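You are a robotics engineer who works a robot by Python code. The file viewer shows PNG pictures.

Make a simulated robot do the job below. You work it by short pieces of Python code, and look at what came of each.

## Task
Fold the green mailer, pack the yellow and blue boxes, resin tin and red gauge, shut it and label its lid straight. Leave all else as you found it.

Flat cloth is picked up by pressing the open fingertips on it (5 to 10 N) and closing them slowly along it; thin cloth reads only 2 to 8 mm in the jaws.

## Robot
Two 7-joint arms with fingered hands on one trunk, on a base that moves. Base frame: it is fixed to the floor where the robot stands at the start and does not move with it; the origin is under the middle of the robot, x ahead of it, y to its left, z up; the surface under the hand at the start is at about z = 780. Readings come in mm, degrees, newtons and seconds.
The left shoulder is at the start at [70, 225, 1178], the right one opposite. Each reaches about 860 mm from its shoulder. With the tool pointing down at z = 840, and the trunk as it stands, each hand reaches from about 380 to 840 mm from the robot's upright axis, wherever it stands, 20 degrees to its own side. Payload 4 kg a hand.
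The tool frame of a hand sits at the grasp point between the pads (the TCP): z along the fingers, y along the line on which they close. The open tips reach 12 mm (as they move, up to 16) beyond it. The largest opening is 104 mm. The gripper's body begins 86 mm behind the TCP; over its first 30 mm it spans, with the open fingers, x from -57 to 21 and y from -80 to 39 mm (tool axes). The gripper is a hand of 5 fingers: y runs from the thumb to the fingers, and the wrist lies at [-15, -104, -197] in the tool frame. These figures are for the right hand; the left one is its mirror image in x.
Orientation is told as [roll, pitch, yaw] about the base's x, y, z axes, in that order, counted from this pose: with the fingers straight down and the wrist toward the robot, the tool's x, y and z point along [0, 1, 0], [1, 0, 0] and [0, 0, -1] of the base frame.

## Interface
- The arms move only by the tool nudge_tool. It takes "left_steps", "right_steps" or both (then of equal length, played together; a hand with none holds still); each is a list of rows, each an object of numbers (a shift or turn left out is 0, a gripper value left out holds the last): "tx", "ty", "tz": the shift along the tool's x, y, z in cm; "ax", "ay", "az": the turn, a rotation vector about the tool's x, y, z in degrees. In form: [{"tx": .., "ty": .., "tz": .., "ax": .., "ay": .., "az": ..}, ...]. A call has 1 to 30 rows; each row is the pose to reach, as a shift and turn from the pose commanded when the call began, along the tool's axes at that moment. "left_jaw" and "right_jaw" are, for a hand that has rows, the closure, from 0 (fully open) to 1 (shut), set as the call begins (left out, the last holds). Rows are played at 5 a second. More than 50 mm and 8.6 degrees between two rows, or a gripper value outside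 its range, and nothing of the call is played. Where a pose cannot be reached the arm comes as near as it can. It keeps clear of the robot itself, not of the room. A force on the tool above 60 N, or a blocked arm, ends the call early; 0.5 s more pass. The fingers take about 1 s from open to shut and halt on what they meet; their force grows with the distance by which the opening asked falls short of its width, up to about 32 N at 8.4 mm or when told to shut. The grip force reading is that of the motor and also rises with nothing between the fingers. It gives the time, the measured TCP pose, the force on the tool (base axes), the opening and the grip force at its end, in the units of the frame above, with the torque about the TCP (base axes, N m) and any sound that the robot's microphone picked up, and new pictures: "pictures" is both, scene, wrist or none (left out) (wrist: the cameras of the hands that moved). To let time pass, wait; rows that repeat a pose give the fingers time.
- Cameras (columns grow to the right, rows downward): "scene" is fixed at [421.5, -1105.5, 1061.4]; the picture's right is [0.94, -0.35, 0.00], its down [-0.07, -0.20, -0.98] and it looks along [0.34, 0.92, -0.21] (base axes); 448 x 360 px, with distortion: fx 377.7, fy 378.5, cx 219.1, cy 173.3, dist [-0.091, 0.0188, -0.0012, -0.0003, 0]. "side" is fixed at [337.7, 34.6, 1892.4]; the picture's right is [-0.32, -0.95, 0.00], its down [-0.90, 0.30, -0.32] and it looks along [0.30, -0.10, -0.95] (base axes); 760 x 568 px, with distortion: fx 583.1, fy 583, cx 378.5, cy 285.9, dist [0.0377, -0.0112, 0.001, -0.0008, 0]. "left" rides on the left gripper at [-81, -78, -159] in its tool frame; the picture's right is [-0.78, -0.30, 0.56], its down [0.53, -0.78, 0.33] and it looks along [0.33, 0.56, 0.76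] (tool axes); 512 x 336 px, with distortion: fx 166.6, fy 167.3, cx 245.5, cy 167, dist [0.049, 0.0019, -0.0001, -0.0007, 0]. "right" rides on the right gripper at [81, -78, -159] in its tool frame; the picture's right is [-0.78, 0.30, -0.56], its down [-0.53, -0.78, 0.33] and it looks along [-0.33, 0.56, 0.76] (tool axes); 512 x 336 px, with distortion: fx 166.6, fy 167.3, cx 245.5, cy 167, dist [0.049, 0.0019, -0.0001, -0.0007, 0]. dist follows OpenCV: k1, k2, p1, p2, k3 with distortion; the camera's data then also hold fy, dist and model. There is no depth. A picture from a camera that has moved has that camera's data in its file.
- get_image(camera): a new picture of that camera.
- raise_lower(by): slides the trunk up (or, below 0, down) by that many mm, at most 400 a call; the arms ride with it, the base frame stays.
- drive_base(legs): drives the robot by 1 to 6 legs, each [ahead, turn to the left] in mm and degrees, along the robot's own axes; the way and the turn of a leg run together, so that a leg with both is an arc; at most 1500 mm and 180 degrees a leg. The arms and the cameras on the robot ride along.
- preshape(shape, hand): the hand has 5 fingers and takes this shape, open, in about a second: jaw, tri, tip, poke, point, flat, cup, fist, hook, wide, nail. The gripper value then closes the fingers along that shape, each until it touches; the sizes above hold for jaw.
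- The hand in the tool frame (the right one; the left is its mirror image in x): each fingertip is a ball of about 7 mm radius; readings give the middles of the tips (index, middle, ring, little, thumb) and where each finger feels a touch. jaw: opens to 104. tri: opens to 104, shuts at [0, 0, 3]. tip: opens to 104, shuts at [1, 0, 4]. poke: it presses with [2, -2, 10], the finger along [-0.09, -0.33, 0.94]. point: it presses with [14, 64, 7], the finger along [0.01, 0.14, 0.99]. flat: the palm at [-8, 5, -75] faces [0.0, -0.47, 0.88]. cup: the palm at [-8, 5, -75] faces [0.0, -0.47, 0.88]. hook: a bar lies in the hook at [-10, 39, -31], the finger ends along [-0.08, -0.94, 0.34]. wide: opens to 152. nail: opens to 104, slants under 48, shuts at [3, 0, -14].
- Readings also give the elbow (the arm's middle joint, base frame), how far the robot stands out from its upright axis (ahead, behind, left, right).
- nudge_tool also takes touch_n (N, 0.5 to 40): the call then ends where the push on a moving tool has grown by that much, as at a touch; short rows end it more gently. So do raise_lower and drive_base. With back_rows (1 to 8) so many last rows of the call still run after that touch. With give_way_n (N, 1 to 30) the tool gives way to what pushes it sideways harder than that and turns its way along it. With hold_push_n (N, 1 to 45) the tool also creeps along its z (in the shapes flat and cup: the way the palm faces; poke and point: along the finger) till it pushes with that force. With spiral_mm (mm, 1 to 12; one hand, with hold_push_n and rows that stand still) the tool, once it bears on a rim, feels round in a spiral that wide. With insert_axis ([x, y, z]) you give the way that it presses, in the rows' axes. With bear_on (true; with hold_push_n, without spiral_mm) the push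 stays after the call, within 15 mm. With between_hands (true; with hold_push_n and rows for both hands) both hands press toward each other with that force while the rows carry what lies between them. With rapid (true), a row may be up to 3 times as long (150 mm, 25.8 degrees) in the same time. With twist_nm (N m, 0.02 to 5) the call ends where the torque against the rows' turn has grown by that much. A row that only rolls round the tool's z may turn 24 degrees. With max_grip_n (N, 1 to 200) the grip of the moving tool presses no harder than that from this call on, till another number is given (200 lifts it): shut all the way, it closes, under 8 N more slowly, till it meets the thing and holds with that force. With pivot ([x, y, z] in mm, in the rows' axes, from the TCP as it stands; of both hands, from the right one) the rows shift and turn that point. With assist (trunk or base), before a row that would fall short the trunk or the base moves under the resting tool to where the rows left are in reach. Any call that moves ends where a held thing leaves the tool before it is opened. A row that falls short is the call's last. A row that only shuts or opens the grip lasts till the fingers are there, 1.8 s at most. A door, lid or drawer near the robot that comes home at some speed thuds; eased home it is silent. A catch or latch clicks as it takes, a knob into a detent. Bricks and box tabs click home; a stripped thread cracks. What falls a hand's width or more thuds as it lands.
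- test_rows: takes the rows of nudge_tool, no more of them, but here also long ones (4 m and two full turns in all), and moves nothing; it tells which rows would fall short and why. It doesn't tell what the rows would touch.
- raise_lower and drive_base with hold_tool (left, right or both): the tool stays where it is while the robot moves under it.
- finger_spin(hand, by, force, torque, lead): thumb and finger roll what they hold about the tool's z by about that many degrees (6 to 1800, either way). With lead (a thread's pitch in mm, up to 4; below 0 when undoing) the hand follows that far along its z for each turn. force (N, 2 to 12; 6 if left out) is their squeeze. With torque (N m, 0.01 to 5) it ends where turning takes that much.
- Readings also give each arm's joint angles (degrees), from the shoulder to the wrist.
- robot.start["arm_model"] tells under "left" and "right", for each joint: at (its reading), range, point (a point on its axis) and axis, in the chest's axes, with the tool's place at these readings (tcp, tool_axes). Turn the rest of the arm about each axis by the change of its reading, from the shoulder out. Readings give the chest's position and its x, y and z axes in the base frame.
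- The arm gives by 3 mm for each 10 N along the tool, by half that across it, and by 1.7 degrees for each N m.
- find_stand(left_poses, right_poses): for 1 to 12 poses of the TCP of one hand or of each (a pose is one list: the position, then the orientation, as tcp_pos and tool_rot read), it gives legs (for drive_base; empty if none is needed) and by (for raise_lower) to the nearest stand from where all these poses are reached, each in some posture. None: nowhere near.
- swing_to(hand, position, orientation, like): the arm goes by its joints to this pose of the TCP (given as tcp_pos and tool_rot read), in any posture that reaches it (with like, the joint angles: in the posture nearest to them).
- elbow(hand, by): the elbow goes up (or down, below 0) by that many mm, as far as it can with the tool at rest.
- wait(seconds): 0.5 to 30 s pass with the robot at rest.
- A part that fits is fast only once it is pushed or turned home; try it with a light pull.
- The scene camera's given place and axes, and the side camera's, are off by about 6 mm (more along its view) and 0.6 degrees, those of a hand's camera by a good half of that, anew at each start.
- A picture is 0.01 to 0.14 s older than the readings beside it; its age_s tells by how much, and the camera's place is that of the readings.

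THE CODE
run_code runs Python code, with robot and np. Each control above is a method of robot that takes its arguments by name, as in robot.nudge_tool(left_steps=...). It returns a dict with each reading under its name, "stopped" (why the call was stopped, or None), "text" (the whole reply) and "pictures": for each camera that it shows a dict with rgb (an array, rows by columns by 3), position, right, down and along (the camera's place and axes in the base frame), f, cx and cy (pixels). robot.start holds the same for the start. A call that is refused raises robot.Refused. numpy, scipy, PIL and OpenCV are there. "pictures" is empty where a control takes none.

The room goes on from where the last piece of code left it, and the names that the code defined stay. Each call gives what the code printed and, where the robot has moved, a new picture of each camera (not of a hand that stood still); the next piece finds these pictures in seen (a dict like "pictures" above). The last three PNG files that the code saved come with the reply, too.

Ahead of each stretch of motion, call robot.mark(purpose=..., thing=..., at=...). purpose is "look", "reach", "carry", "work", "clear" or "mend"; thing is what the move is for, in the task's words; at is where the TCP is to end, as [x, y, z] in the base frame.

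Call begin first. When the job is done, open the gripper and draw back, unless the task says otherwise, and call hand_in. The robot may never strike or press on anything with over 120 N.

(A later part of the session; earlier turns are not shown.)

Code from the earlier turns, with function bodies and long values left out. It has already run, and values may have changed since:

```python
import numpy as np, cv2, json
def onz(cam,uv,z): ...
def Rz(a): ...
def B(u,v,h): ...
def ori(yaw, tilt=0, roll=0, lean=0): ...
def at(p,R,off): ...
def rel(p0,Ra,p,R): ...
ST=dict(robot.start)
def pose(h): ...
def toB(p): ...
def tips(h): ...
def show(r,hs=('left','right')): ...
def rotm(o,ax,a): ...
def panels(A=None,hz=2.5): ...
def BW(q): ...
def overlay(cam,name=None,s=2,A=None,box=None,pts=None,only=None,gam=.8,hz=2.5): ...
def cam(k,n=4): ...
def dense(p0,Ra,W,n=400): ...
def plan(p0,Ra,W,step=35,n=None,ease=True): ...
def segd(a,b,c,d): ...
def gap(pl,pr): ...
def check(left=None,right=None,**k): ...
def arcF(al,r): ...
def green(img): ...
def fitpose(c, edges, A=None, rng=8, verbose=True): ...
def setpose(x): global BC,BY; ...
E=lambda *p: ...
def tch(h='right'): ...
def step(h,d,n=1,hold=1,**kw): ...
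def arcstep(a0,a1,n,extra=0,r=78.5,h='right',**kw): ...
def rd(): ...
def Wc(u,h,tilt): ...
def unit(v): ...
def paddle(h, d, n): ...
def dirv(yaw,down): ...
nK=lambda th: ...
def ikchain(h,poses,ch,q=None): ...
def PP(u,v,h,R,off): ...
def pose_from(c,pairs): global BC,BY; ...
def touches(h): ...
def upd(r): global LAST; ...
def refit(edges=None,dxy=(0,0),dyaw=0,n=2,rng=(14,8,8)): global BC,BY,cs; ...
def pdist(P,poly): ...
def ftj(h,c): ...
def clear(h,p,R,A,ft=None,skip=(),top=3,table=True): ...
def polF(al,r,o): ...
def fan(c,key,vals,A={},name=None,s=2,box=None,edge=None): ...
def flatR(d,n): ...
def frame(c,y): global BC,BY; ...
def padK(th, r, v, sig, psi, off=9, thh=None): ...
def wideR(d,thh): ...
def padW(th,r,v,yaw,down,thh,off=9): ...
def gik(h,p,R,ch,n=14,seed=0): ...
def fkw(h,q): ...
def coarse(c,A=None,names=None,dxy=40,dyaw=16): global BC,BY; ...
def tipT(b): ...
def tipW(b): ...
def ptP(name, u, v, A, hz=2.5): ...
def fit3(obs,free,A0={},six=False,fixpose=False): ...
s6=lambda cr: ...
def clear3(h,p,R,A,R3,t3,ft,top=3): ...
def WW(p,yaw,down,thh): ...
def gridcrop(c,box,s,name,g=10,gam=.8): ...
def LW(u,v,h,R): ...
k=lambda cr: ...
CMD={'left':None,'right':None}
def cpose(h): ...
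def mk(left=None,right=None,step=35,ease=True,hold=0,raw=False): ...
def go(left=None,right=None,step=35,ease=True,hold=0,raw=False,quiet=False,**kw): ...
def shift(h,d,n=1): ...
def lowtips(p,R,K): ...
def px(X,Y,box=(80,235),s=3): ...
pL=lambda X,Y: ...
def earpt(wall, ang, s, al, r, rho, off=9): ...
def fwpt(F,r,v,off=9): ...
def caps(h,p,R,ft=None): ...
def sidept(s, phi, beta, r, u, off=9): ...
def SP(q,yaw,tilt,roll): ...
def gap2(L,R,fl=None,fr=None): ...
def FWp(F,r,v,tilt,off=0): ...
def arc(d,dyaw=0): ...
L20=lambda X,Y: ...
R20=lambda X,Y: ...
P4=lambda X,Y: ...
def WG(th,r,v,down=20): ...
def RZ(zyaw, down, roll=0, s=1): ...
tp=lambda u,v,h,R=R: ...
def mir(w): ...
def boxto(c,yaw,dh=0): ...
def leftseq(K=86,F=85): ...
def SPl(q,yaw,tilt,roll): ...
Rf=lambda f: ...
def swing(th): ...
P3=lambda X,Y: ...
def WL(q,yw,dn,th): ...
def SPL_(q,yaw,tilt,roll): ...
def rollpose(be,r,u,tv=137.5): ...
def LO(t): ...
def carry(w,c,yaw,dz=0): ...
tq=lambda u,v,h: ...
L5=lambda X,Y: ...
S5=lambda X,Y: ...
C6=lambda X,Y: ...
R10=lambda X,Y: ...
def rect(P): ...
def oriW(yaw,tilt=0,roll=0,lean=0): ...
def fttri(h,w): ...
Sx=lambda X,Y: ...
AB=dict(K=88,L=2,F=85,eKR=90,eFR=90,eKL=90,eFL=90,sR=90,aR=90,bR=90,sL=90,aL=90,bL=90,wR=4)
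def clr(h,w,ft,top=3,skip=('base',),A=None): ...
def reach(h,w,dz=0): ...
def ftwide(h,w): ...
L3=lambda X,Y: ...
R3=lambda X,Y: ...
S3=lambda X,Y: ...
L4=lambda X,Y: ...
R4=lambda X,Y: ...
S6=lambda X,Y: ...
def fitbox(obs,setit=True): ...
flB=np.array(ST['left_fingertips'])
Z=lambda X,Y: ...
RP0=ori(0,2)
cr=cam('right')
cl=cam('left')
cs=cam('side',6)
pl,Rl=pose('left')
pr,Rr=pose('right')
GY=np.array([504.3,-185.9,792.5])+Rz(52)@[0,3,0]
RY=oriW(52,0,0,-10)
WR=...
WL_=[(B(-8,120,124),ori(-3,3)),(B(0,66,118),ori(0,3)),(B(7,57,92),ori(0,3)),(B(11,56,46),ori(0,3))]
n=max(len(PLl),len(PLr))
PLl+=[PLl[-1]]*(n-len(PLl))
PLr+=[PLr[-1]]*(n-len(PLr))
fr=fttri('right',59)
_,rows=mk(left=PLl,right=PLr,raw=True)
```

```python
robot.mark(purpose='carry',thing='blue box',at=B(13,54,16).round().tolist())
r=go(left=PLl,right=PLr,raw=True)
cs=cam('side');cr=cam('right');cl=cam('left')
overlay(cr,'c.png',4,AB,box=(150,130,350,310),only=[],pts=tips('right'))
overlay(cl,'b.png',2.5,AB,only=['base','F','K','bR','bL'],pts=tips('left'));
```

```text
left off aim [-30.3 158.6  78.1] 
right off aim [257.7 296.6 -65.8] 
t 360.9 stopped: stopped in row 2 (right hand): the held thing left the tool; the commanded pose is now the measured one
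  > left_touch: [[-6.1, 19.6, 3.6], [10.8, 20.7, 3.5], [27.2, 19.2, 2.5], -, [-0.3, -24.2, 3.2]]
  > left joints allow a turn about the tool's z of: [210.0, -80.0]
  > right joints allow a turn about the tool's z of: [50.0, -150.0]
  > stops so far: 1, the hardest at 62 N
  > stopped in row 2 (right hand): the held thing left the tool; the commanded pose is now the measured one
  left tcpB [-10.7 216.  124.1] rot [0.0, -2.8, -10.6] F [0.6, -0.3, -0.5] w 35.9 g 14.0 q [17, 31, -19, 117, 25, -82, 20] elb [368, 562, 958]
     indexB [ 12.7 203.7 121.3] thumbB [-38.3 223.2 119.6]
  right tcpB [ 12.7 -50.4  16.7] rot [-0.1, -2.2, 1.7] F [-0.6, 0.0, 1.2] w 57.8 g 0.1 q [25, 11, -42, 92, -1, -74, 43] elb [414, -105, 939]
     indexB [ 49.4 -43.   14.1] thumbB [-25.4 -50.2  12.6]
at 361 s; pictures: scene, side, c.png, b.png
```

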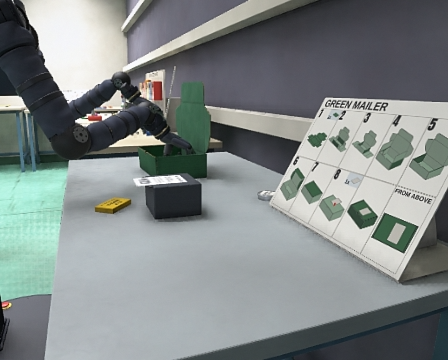

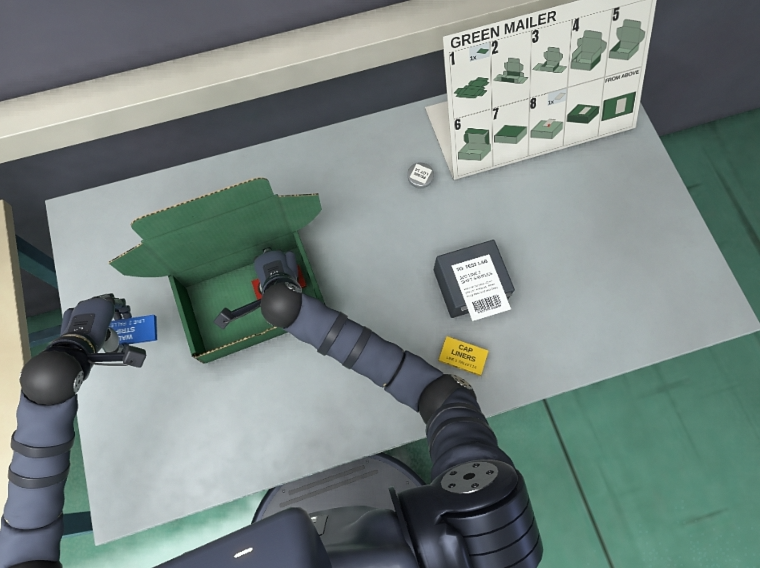

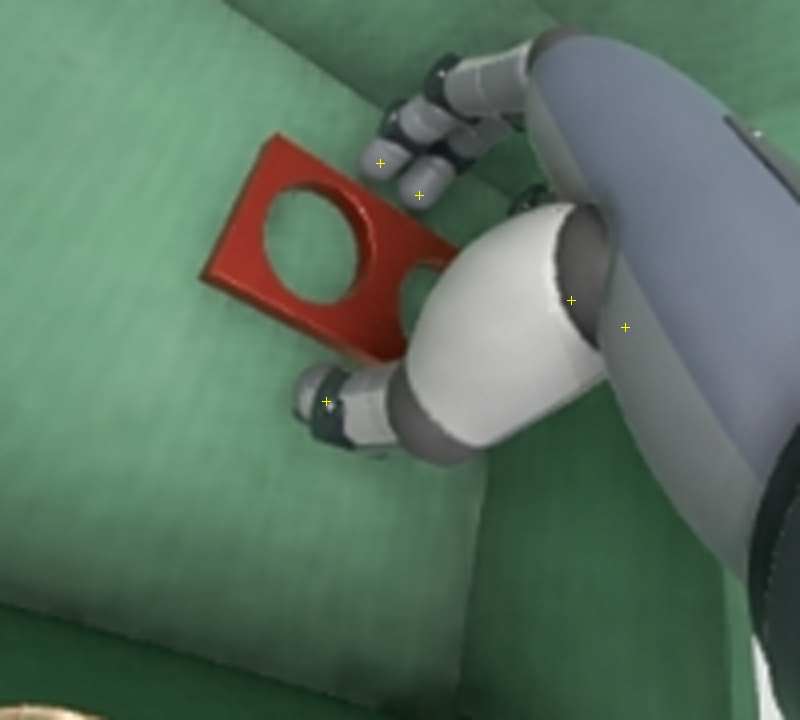

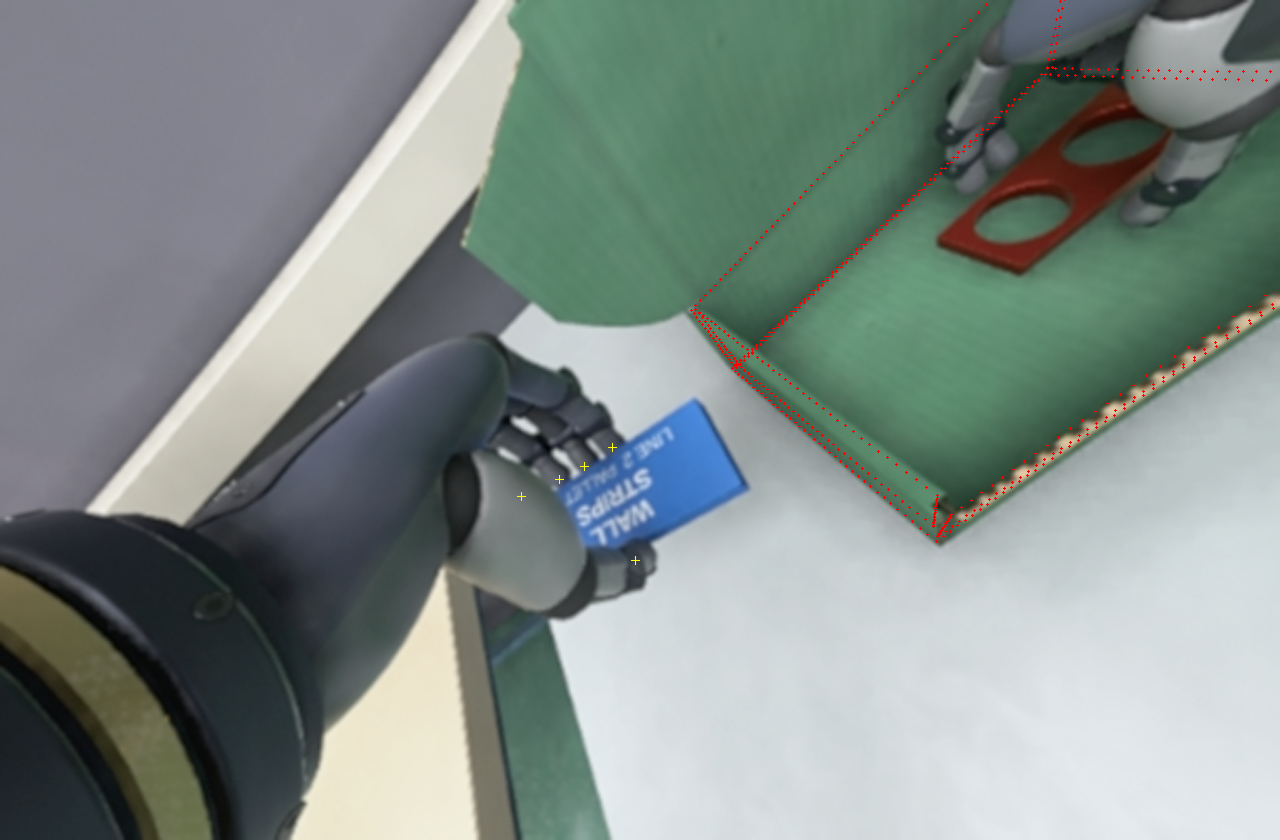

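```python
CMD['left']=CMD['right']=None
r=go(left=PLl,right=PLr,raw=True)
cs=cam('side');cr=cam('right');cl=cam('left')
overlay(cr,'c.png',4,AB,box=(150,130,350,310),only=[],pts=tips('right'))
overlay(cl,'b.png',2.5,AB,only=['base','F','K','bR','bL'],pts=tips('left'));
```

```text
left off aim [-0.2 -1.2  0.2] 
right off aim [-0.  -0.1 -2.3] 
t 364.6 stopped: None
  > left_touch: [[-5.5, 20.3, 4.7], [10.9, 20.5, 4.2], [27.4, 20.0, 2.0], -, [0.6, -24.6, 2.4]]
  > left joints allow a turn about the tool's z of: [210.0, -60.0]
  > right joints allow a turn about the tool's z of: [0.0, -170.0]
  > stops so far: 1, the hardest at 62 N
  left tcpB [10.7 54.8 46.2] rot [0.0, -2.9, 3.3] F [0.9, -0.2, -0.6] w 35.9 g 14.1 q [27, 13, -46, 97, -2, -81, 50] elb [428, 457, 946]
     indexB [35.4 48.8 43.5] thumbB [-19.7  54.4  41.5]
  right tcpB [-260.7 -332.8   80.2] rot [-9.6, 0.0, 51.9] F [-0.4, 0.2, -0.9] w 57.4 g 0.0 q [5, 105, -59, 131, 7, -5, 43] elb [267, -378, 1296]
     indexB [-242.4 -300.5   74.9] thumbB [-284.9 -360.1   77.7]
at 365 s; pictures: scene, right, left, side, c.png, b.png
```

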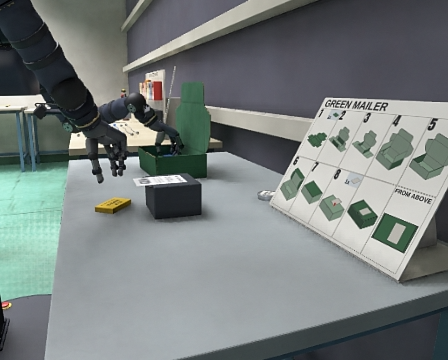

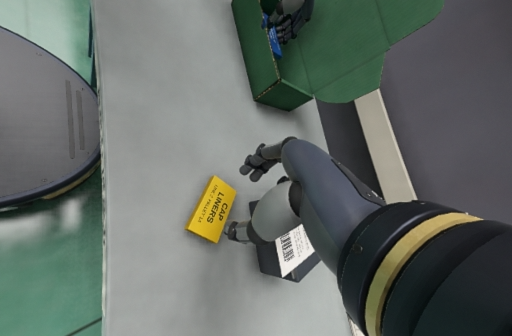

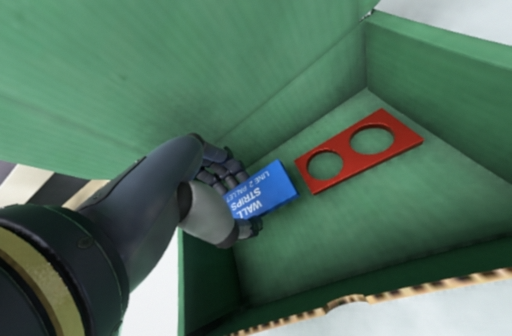

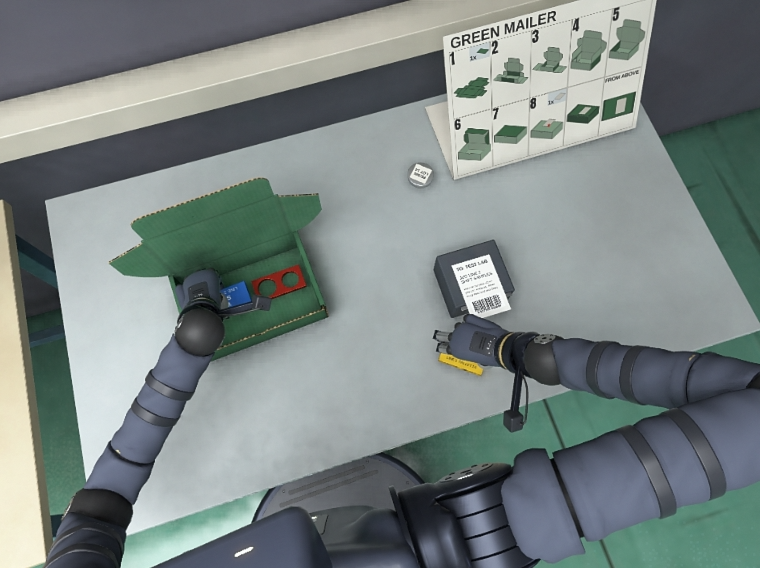

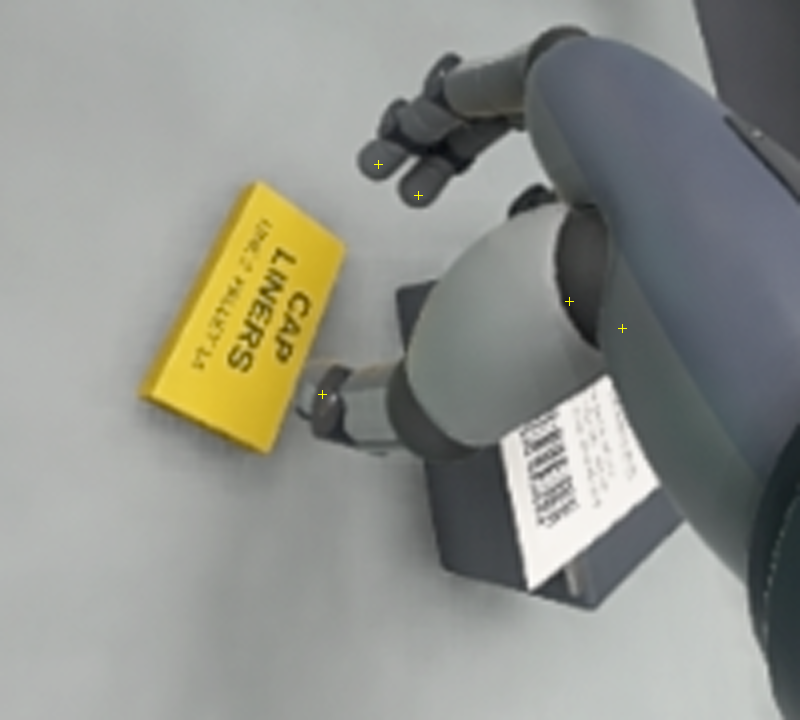

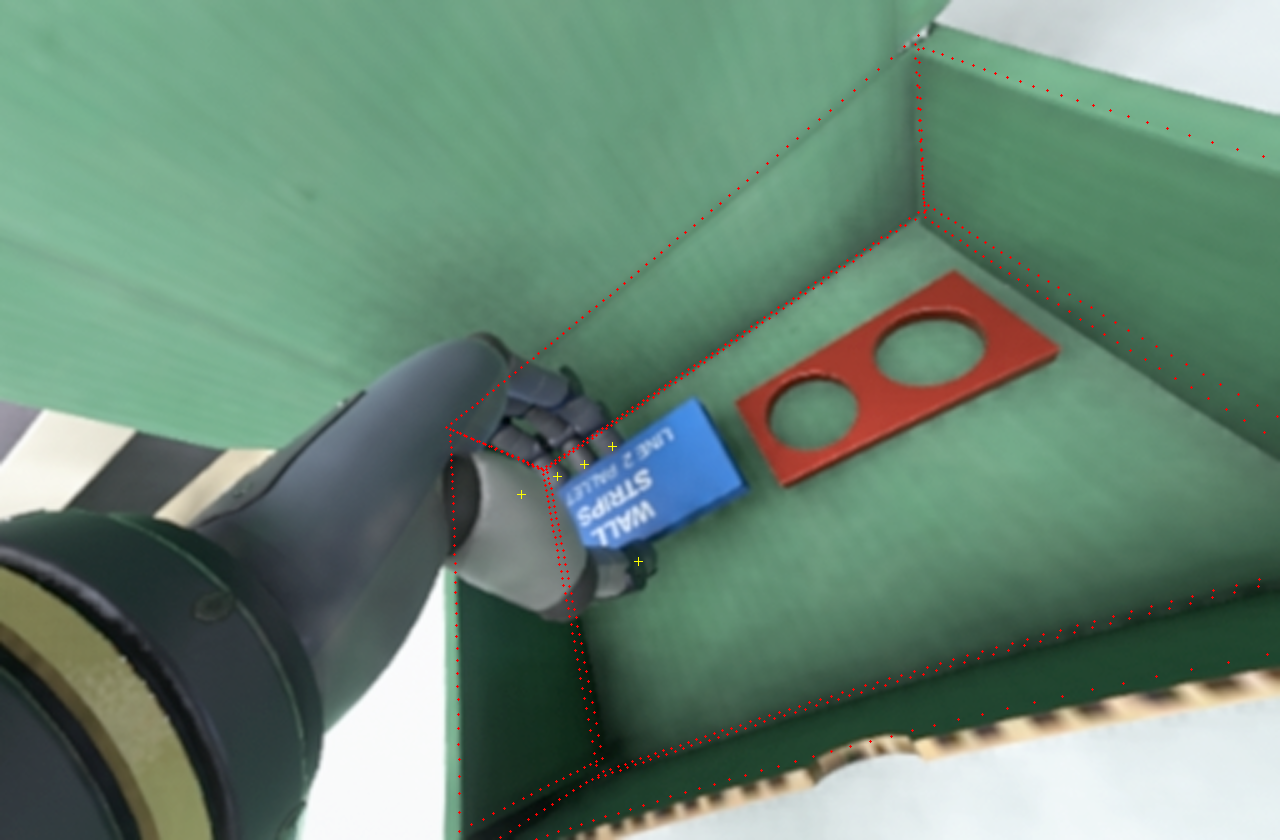

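```python
R4=lambda X,Y:px(X,Y,(150,130),4)
ry=rect([onz(cr,R4(*q),791.5) for q in((260,183),(152,398),(268,451),(346,243))]);print(ry)
print('gauge',[toB(onz(cl,Z(*q),791.3)).round(1) for q in((737,405),(955,270),(1059,348),(784,482))])
cY=(ry[0][:2]+np.array([504.3,-185.9]))/2
GY=np.array([*cY,793.5])+Rz(52)@[0,3,0]+Rz(52)@[1,0,0]
pr,Rr=pose('right')
PLr=[(GY+[-5,6,62],RY),(GY+[-4,5,52],RY),(GY+[-3,4,40],RY),(GY+[-1.5,2,25],RY),(GY+[0,0,11],RY),(GY+[0,0,3],RY),(GY,RY)]
RP0=ori(0,2)
PLl=[(B(12,55,40),ori(0,2.5)),(B(13,54.5,32),RP0),(B(14,54.5,25),RP0),(B(14,54.5,20),RP0),(B(14,54.5,17),RP0),(B(14,54.5,15.5),RP0),(B(14,54.5,15.5),RP0)]
for b in PLr: print(clr('right',b,fttri('right',102),2))
_,rows=mk(left=PLl,right=PLr,raw=True);print(robot.test_rows(**rows)['text'].split('\n')[0])
```

```text
(array([ 502.3, -185.4,  791.5]), np.float64(84.5), np.float64(47.9), np.float64(-128.2), np.float64(-36.7))
gauge [array([37.5, -8.6, 11.3]), array([  38.2, -108.3,   11.3]), array([  -8.9, -107.4,   11.3]), array([-7.6, -9.1, 11.3])]
[(43.0, 'f3a', 'label'), (45.0, 'f3b', 'label')]
[(34.7, 'f3a', 'label'), (36.7, 'f3b', 'label')]
[(26.1, 'f3a', 'label'), (28.1, 'f3b', 'label')]
[(18.2, 'f3a', 'label'), (19.4, 'f3b', 'label')]
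[(14.8, 'f3b', 'label'), (15.9, 'f3a', 'label')]
[(15.1, 'f3b', 'label'), (16.7, 'f3a', 'label')]
[(15.6, 'f3b', 'label'), (17.0, 'f3a', 'label')]
every row is in reach
at 365 s; pictures: scene, side
```

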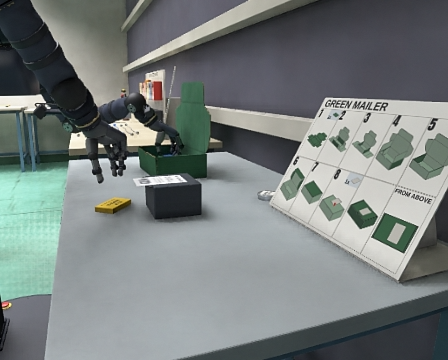

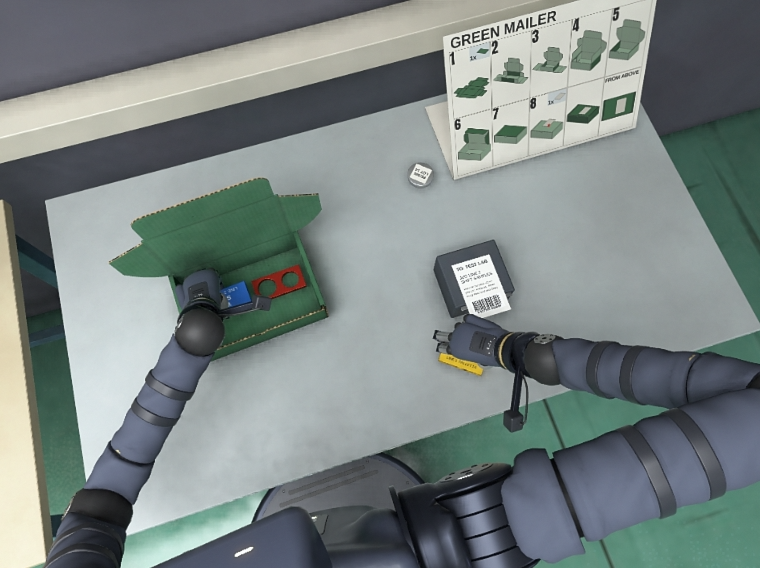

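```python
GY[2]=792.3
PLr=[(GY+[-5,6,62],RY),(GY+[-4,5,52],RY),(GY+[-3,4,40],RY),(GY+[-1.5,2,25],RY),(GY+[0,0,11],RY),(GY+[0,0,3],RY),(GY,RY)]
robot.mark(purpose='reach',thing='yellow box',at=GY.round().tolist())
r=go(left=PLl,right=PLr,raw=True,right_jaw=0)
print(tips('right').round(1),touches('left'))
cr=cam('right');cl=cam('left')
overlay(cr,'c.png',4,AB,box=(150,110,350,310),only=[],pts=tips('right'))
overlay(cl,'b.png',4,AB,box=(170,110,370,290),only=[],pts=tips('left'));
```

```text
left off aim [-1.1  0.6  0.1] 
right off aim [-1.3  1.3  1.7] 
t 366.5 stopped: None
  > left_touch: [[-6.3, 19.8, 3.4], [10.3, 19.7, 4.1], [27.2, 19.3, 1.5], -, [-0.3, -25.5, 3.1]]
  > left joints allow a turn about the tool's z of: [160.0, -60.0]
  > right joints allow a turn about the tool's z of: [0.0, 0.0]
  > stops so far: 1, the hardest at 62 N
  left tcpB [13.  55.2 15.6] rot [-0.2, -2.1, 3.2] F [0.7, -0.6, 1.0] w 35.9 g 13.8 q [26, 12, -46, 92, -2, -76, 51] elb [421, 450, 943]
     indexB [37.6 49.1 12.6] thumbB [-17.5  54.8  11.3]
  right tcpB [-256.5 -336.5   14. ] rot [-10.1, -0.2, 51.8] F [0.1, 0.3, -0.1] w 96.5 g 0.2 q [7, 93, -65, 122, 1, -6, 42] elb [272, -385, 1229]
     indexB [-223.8 -288.7    9.8] thumbB [-296.1 -381.8   13.2]
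[[ 530.3 -132.1  789.8]
 [ 544.5 -141.4  791.9]
 [ 507.4 -196.2  853. ]
 [ 514.5 -204.3  861. ]
 [ 463.2 -229.1  793.2]] [(0, [32.9, 48.9, 12.9]), (1, [32.8, 65.5, 12.2]), (2, [32.3, 82.4, 14.7]), (4, [-12.4, 54.8, 11.6])]
at 367 s; pictures: scene, right, left, side, c.png, b.png
```

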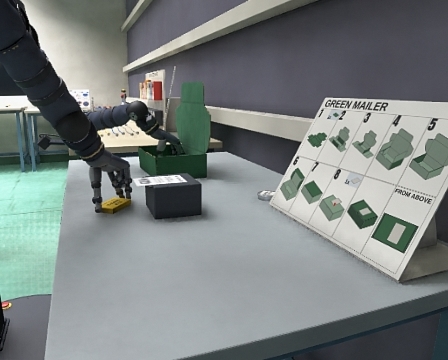

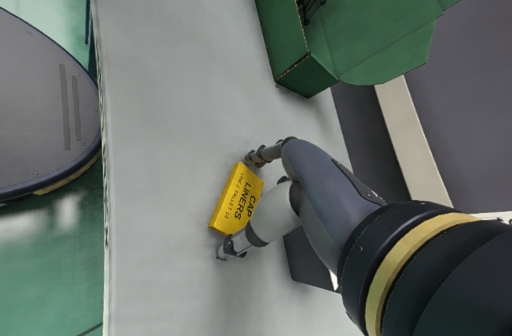

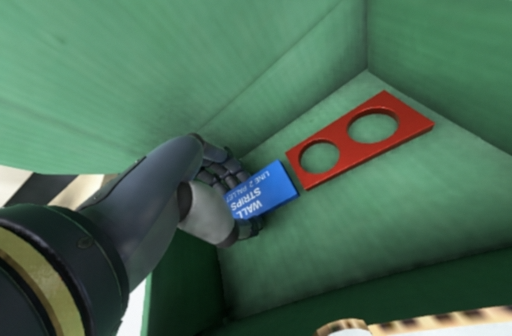

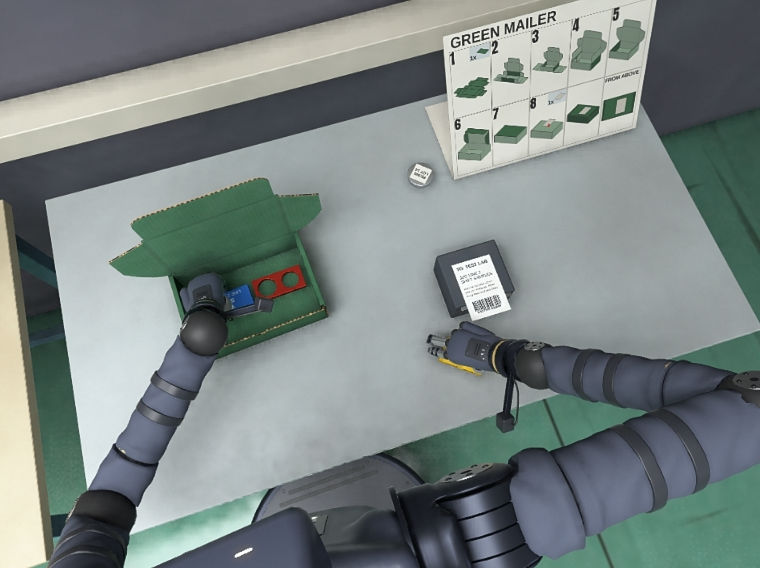

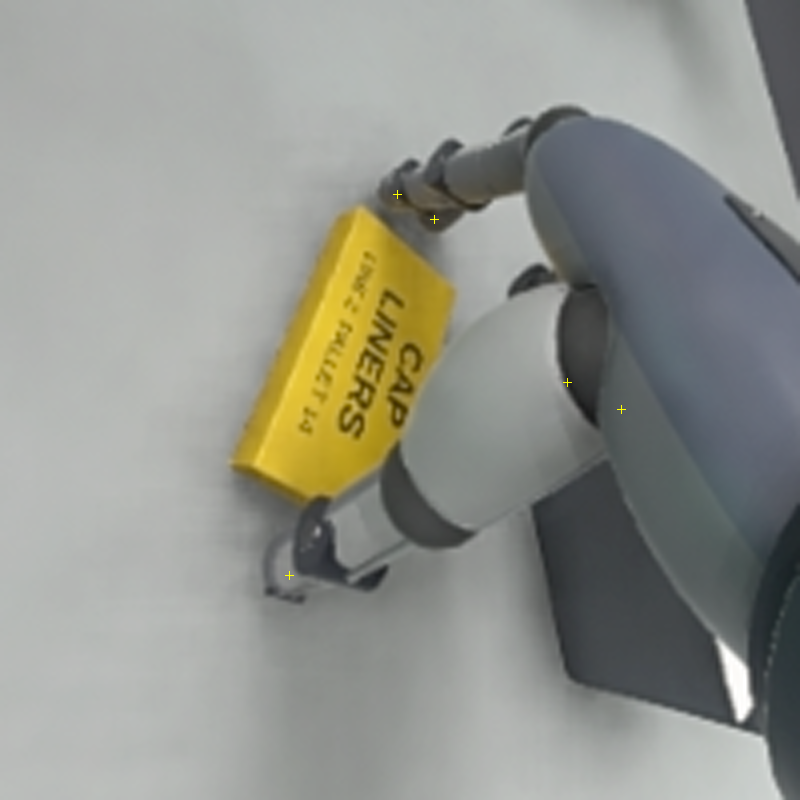

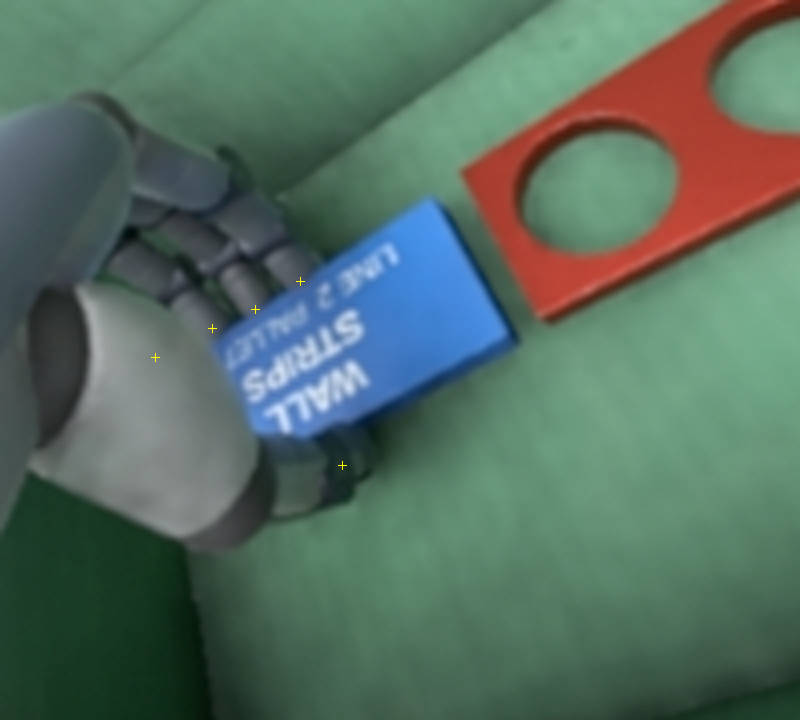

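```python
GY2=GY+[1,-1,-3]
r=go(left=[(B(14,54.5,15.5),RP0),(B(13,54.5,17),RP0),(B(12,54.5,18),RP0),(B(12,54.5,18),RP0),(B(12,54.5,18),RP0)],right=[(GY2,RY)]*5,raw=True,left_jaw=0.66,right_jaw=1)
print(touches('right'),touches('left'),ST['right_fingertips'])
cr=cam('right');cl=cam('left')
overlay(cr,'c.png',4,AB,box=(150,110,350,310),only=[],pts=tips('right'))
overlay(cl,'b.png',4,AB,box=(170,110,370,290),only=[],pts=tips('left'));
```

```text
left off aim [ 0.5 -1.5 -0.1] 
right off aim [0.8 1.6 2.3] CMD kept
t 370.1 stopped: None
  > right_touch: [[9.6, 48.6, 4.1], [-8.9, 42.8, 4.0], -, -, [1.1, -43.0, 2.5]]
  > left joints allow a turn about the tool's z of: [160.0, -60.0]
  > right joints allow a turn about the tool's z of: [0.0, 0.0]
  > stops so far: 1, the hardest at 62 N
  left tcpB [12.4 53.  17.9] rot [-0.1, -1.7, 2.8] F [0.1, 0.3, 0.8] w 51.3 g 0.1 q [26, 12, -46, 93, -2, -77, 50] elb [420, 452, 942]
     indexB [45.  46.8 15.1] thumbB [-21.2  53.1  14. ]
  right tcpB [-253.4 -337.4   11.6] rot [-10.1, -0.1, 52.4] F [0.1, 0.4, 5.3] w 88.7 g 13.2 q [4, 93, -61, 121, 8, -6, 35] elb [275, -386, 1228]
     indexB [-226.3 -293.3    5.4] thumbB [-284.1 -372.8    7.8]
[(0, [-228.3, -294.8, 6.0]), (1, [-218.3, -311.1, 9.3]), (4, [-281.9, -369.6, 8.9])] [] [[9.2, 51.1, 4.8], [-8.5, 48.0, 3.8], [-24.8, -7.5, -57.9], [-35.8, -8.0, -64.0], [0.8, -46.9, 3.6]]
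at 370 s; pictures: scene, right, left, side, c.png, b.png
```

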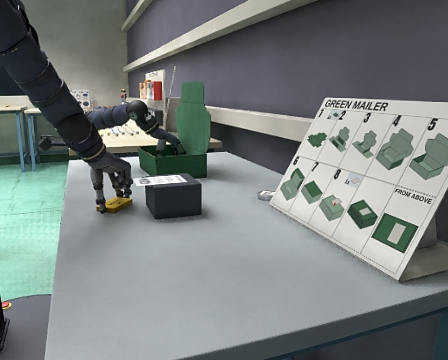

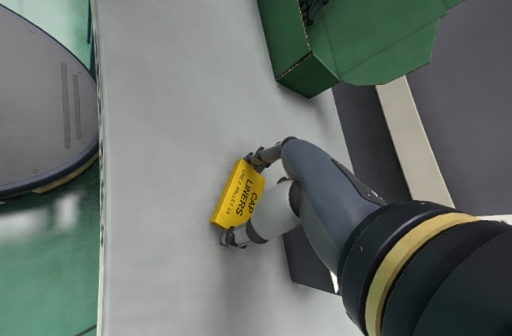

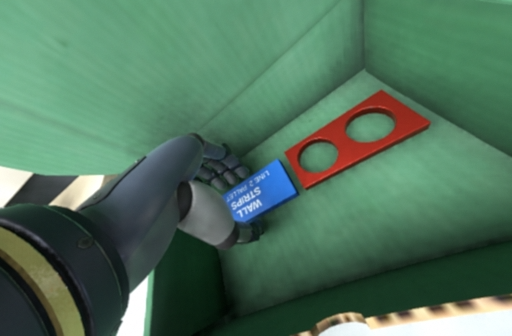

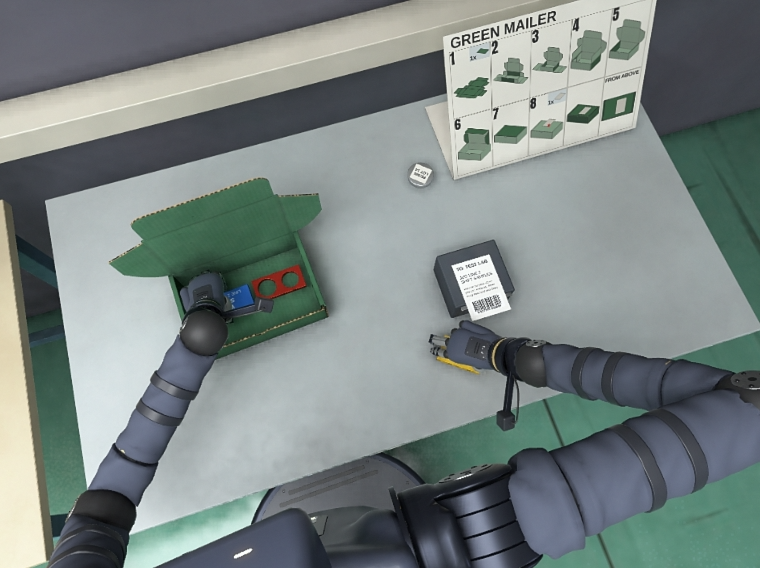

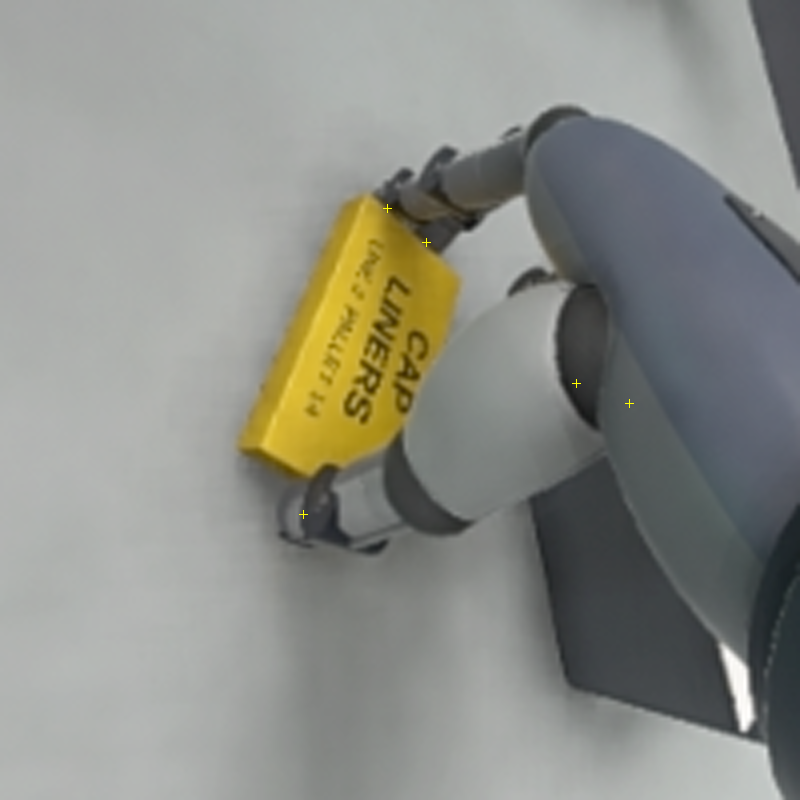

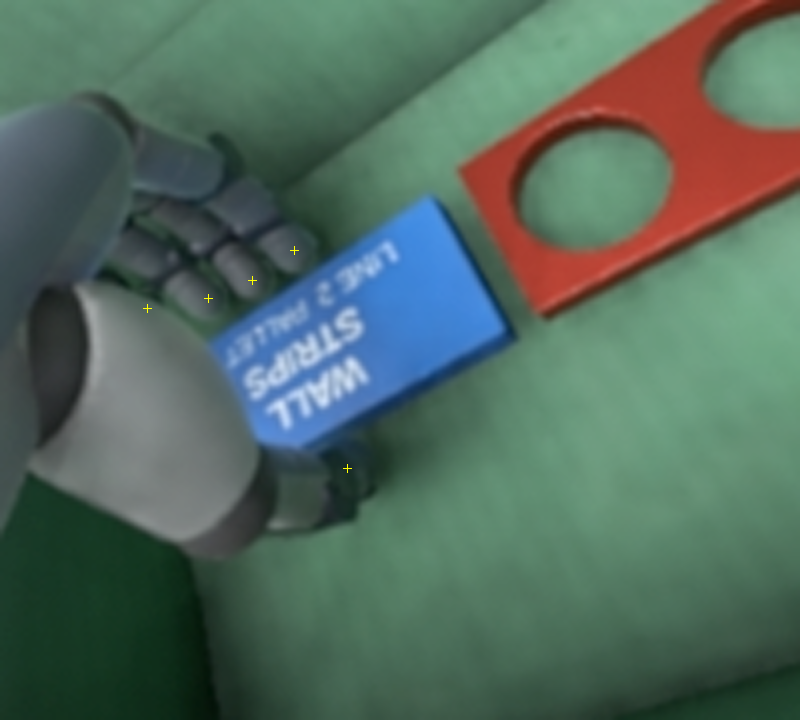

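```python
pl,Rl=pose('left');pr,Rr=pose('right');R4=lambda X,Y:px(X,Y,(150,110),4)
Py=[onz(cr,R4(*q),791.5) for q in((369,196),(254,447),(460,277))];ry=rect([Py[0],Py[1],Py[1]+Py[2]-Py[0],Py[2]]);print(ry,Rz(-52.4)@(ry[0]-pr))
frY=np.array(ST['right_fingertips']);fl=ftwide('left',51)
RYp=ori(90,0,0,-9.5)
WR=[(pr+[-4,4,30],Rr),(np.array([520,-130,885.]),oriW(58,0,0,-10)),(B(-85,-130,125),ori(78,0,0,-10)),(B(-44,-50,118),RYp),(B(-42,-47,85),RYp),(B(-42,-47,44),RYp)]
WL_=[(pl+[-1,0,25],Rl),(B(3,56,100),ori(0,3)),(B(-12,130,135),ori(-10,8)),(B(-15,255,165),ori(-30,18))]
PLr=plan(*cpose('right'),WR,36);PLl=plan(pl,Rl,WL_,36)
n=max(len(PLl),len(PLr));PLl+=[PLl[-1]]*(n-len(PLl));PLr+=[PLr[-1]]*(n-len(PLr));print(n)
for a,b in zip(PLl,PLr): print(toB(a[0]).round(),clr('left',a,fl,1),toB(b[0]).round(),clr('right',b,frY,2),gap2(a,b,fl,frY)[0])
_,rows=mk(left=PLl,right=PLr,raw=True);print(robot.test_rows(**rows)['text'])
```

```text
(array([ 506.2, -181.3,  791.5]), np.float64(84.3), np.float64(47.1), np.float64(-129.8), np.float64(-37.1)) [ 2.57992507 -1.54725132 -0.1       ]
15
[12. 53. 34.] [(1.2, 'f1a', 'K')] [-257. -337.   27.] [(15.6, 'f3a', 'label'), (16.7, 'f3b', 'label')] 284.1
[ 9. 54. 67.] [(3.9, 'f1a', 'L')] [-255. -325.   61.] [(36.4, 'f3a', 'label'), (38.4, 'f3b', 'label')] 271.7
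[  3.  56. 100.] [(9.5, 'f1a', 'L')] [-246. -306.   90.] [(57.9, 'thumb', 'label'), (67.0, 'f3a', 'dispenser')] 251.2
[ -5.  80. 119.] [(17.7, 'f1a', 'L')] [-230. -280.  107.] [(62.4, 'thumb', 'label'), (81.5, 'thumb', 'dispenser')] 241.9
[-10. 111. 129.] [(23.5, 'f2a', 'wL')] [-207. -253.  113.] [(74.5, 'thumb', 'label'), (76.8, 'thumb', 'dispenser')] 241.4
[-13. 142. 139.] [(26.4, 'f2a', 'wL')] [-181. -228.  118.] [(83.7, 'thumb', 'dispenser'), (90.2, 'f1b', 'F')] 251.1
[-15. 174. 149.] [(28.8, 'f2a', 'wL')] [-154. -204.  121.] [(60.8, 'f1b', 'F'), (61.9, 'f1b', 'sR')] 269.2
[-16. 206. 157.] [(37.2, 'f1a', 'wL')] [-128. -180.  123.] [(39.0, 'f1b', 'F'), (39.5, 'f1b', 'sR')] 291.2
[-16. 239. 163.] [(54.4, 'f1a', 'wL')] [-103. -154.  125.] [(32.4, 'f0b', 'F'), (35.4, 'f1b', 'F')] 303.4
[-15. 255. 165.] [(65.9, 'f1a', 'wL')] [ -82. -125.  125.] [(32.0, 'f0b', 'F'), (41.2, 'f1b', 'F')] 284.6
[-15. 255. 165.] [(65.9, 'f1a', 'wL')] [-65. -94. 124.] [(33.6, 'thumb', 'aR'), (33.6, 'thumb', 'sR')] 250.6
[-15. 255. 165.] [(65.9, 'f1a', 'wL')] [-50. -61. 121.] [(30.3, 'thumb', 'aR'), (30.3, 'thumb', 'bR')] 217.4
[-15. 255. 165.] [(65.9, 'f1a', 'wL')] [-42. -47.  98.] [(19.7, 'thumb', 'aR'), (19.7, 'thumb', 'bR')] 207.0
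[-15. 255. 165.] [(65.9, 'f1a', 'wL')] [-42. -47.  62.] [(15.8, 'thumb', 'bR'), (18.9, 'thumb', 'aR')] 214.4
[-15. 255. 165.] [(65.9, 'f1a', 'wL')] [-42. -47.  44.] [(15.8, 'thumb', 'bR'), (16.8, 'f0a', 'F')] 220.3
every row is in reach
left fingertips at the last pose, as now bent (base frame): [[735.0, 402.0, 952.0], [743.0, 417.0, 952.0], [750.0, 431.0, 956.0], [754.0, 446.0, 969.0], [681.0, 436.0, 933.0]]
right fingertips at the last pose, as now bent (base frame): [[688.0, 170.0, 816.0], [705.0, 168.0, 820.0], [714.0, 113.0, 884.0], [724.0, 113.0, 892.0], [702.0, 72.0, 819.0]]
at 370 s; pictures: scene, side
```

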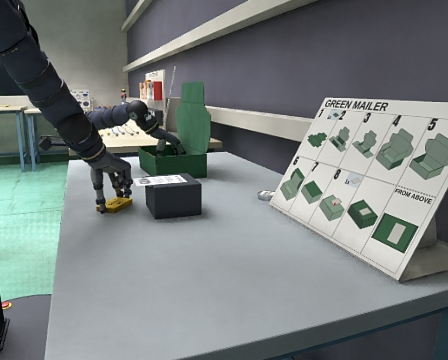

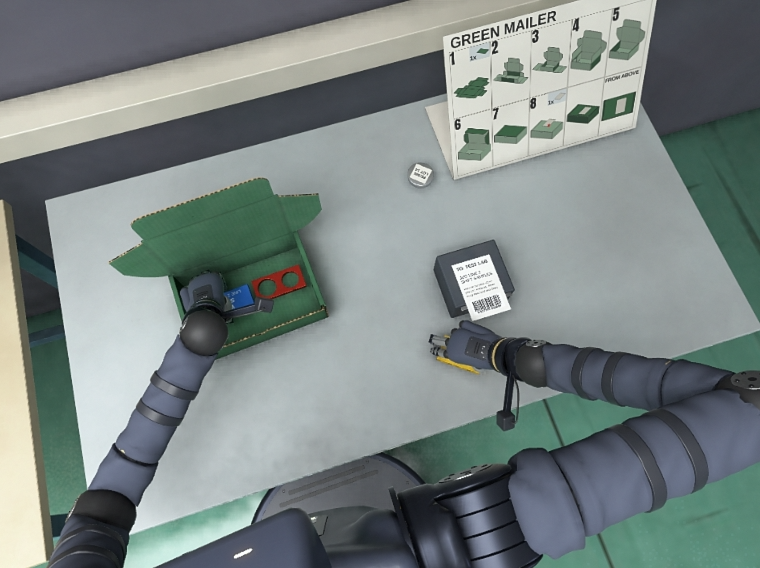

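```python
RYp=ori(91,0,0,-9.5)
WR=[(pr+[-4,4,30],Rr),(np.array([520,-130,885.]),oriW(58,0,0,-10)),(B(-85,-130,125),ori(78,0,0,-10)),(B(-44,-52,118),RYp),(B(-42,-49,85),RYp),(B(-42,-49,44),RYp)]
PLr=plan(*cpose('right'),WR,36);n=max(len(PLl),len(PLr));PLl+=[PLl[-1]]*(n-len(PLl));PLr+=[PLr[-1]]*(n-len(PLr))
robot.mark(purpose='carry',thing='yellow box',at=B(-42,-49,15).round().tolist())
r=go(left=PLl,right=PLr,raw=True)
cs=cam('side');cr=cam('right');cl=cam('left')
overlay(cr,'c.png',2.5,AB,only=['base','F','K','bR','bL'],pts=tips('right'))
overlay(cl,'b.png',4,AB,box=(290,0,512,180),only=['base','F','K','bR','bL']);
```

```text
left off aim [0.5 0.6 0.9] 
right off aim [-0.4  2.2 -0.3] 
t 374.4 stopped: None
  > right_touch: [[9.1, 42.8, -1.7], [-9.2, 41.8, 4.3], -, -, [0.1, -41.1, 1.8]]
  > left joints allow a turn about the tool's z of: [200.0, -110.0]
  > right joints allow a turn about the tool's z of: [130.0, -150.0]
  > stops so far: 1, the hardest at 62 N
  left tcpB [-14.5 255.6 165.9] rot [0.2, -18.1, -26.9] F [0.3, -0.4, 0.7] w 51.3 g 0.0 q [12, 61, -22, 121, 49, -44, 15] elb [318, 681, 1074]
     indexB [ 10.3 234.3 172.4] thumbB [-41.5 271.1 152.7]
  right tcpB [-42.3 -46.8  43.7] rot [-9.6, 0.2, 94.2] F [-0.5, -0.3, -0.5] w 87.4 g 13.9 q [40, 29, -54, 91, 71, -64, -56] elb [464, -201, 1007]
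     indexB [-51.    3.5  36. ] thumbB [-41.6 -93.7  40.2]
at 374 s; pictures: scene, right, left, side, c.png, b.png
```

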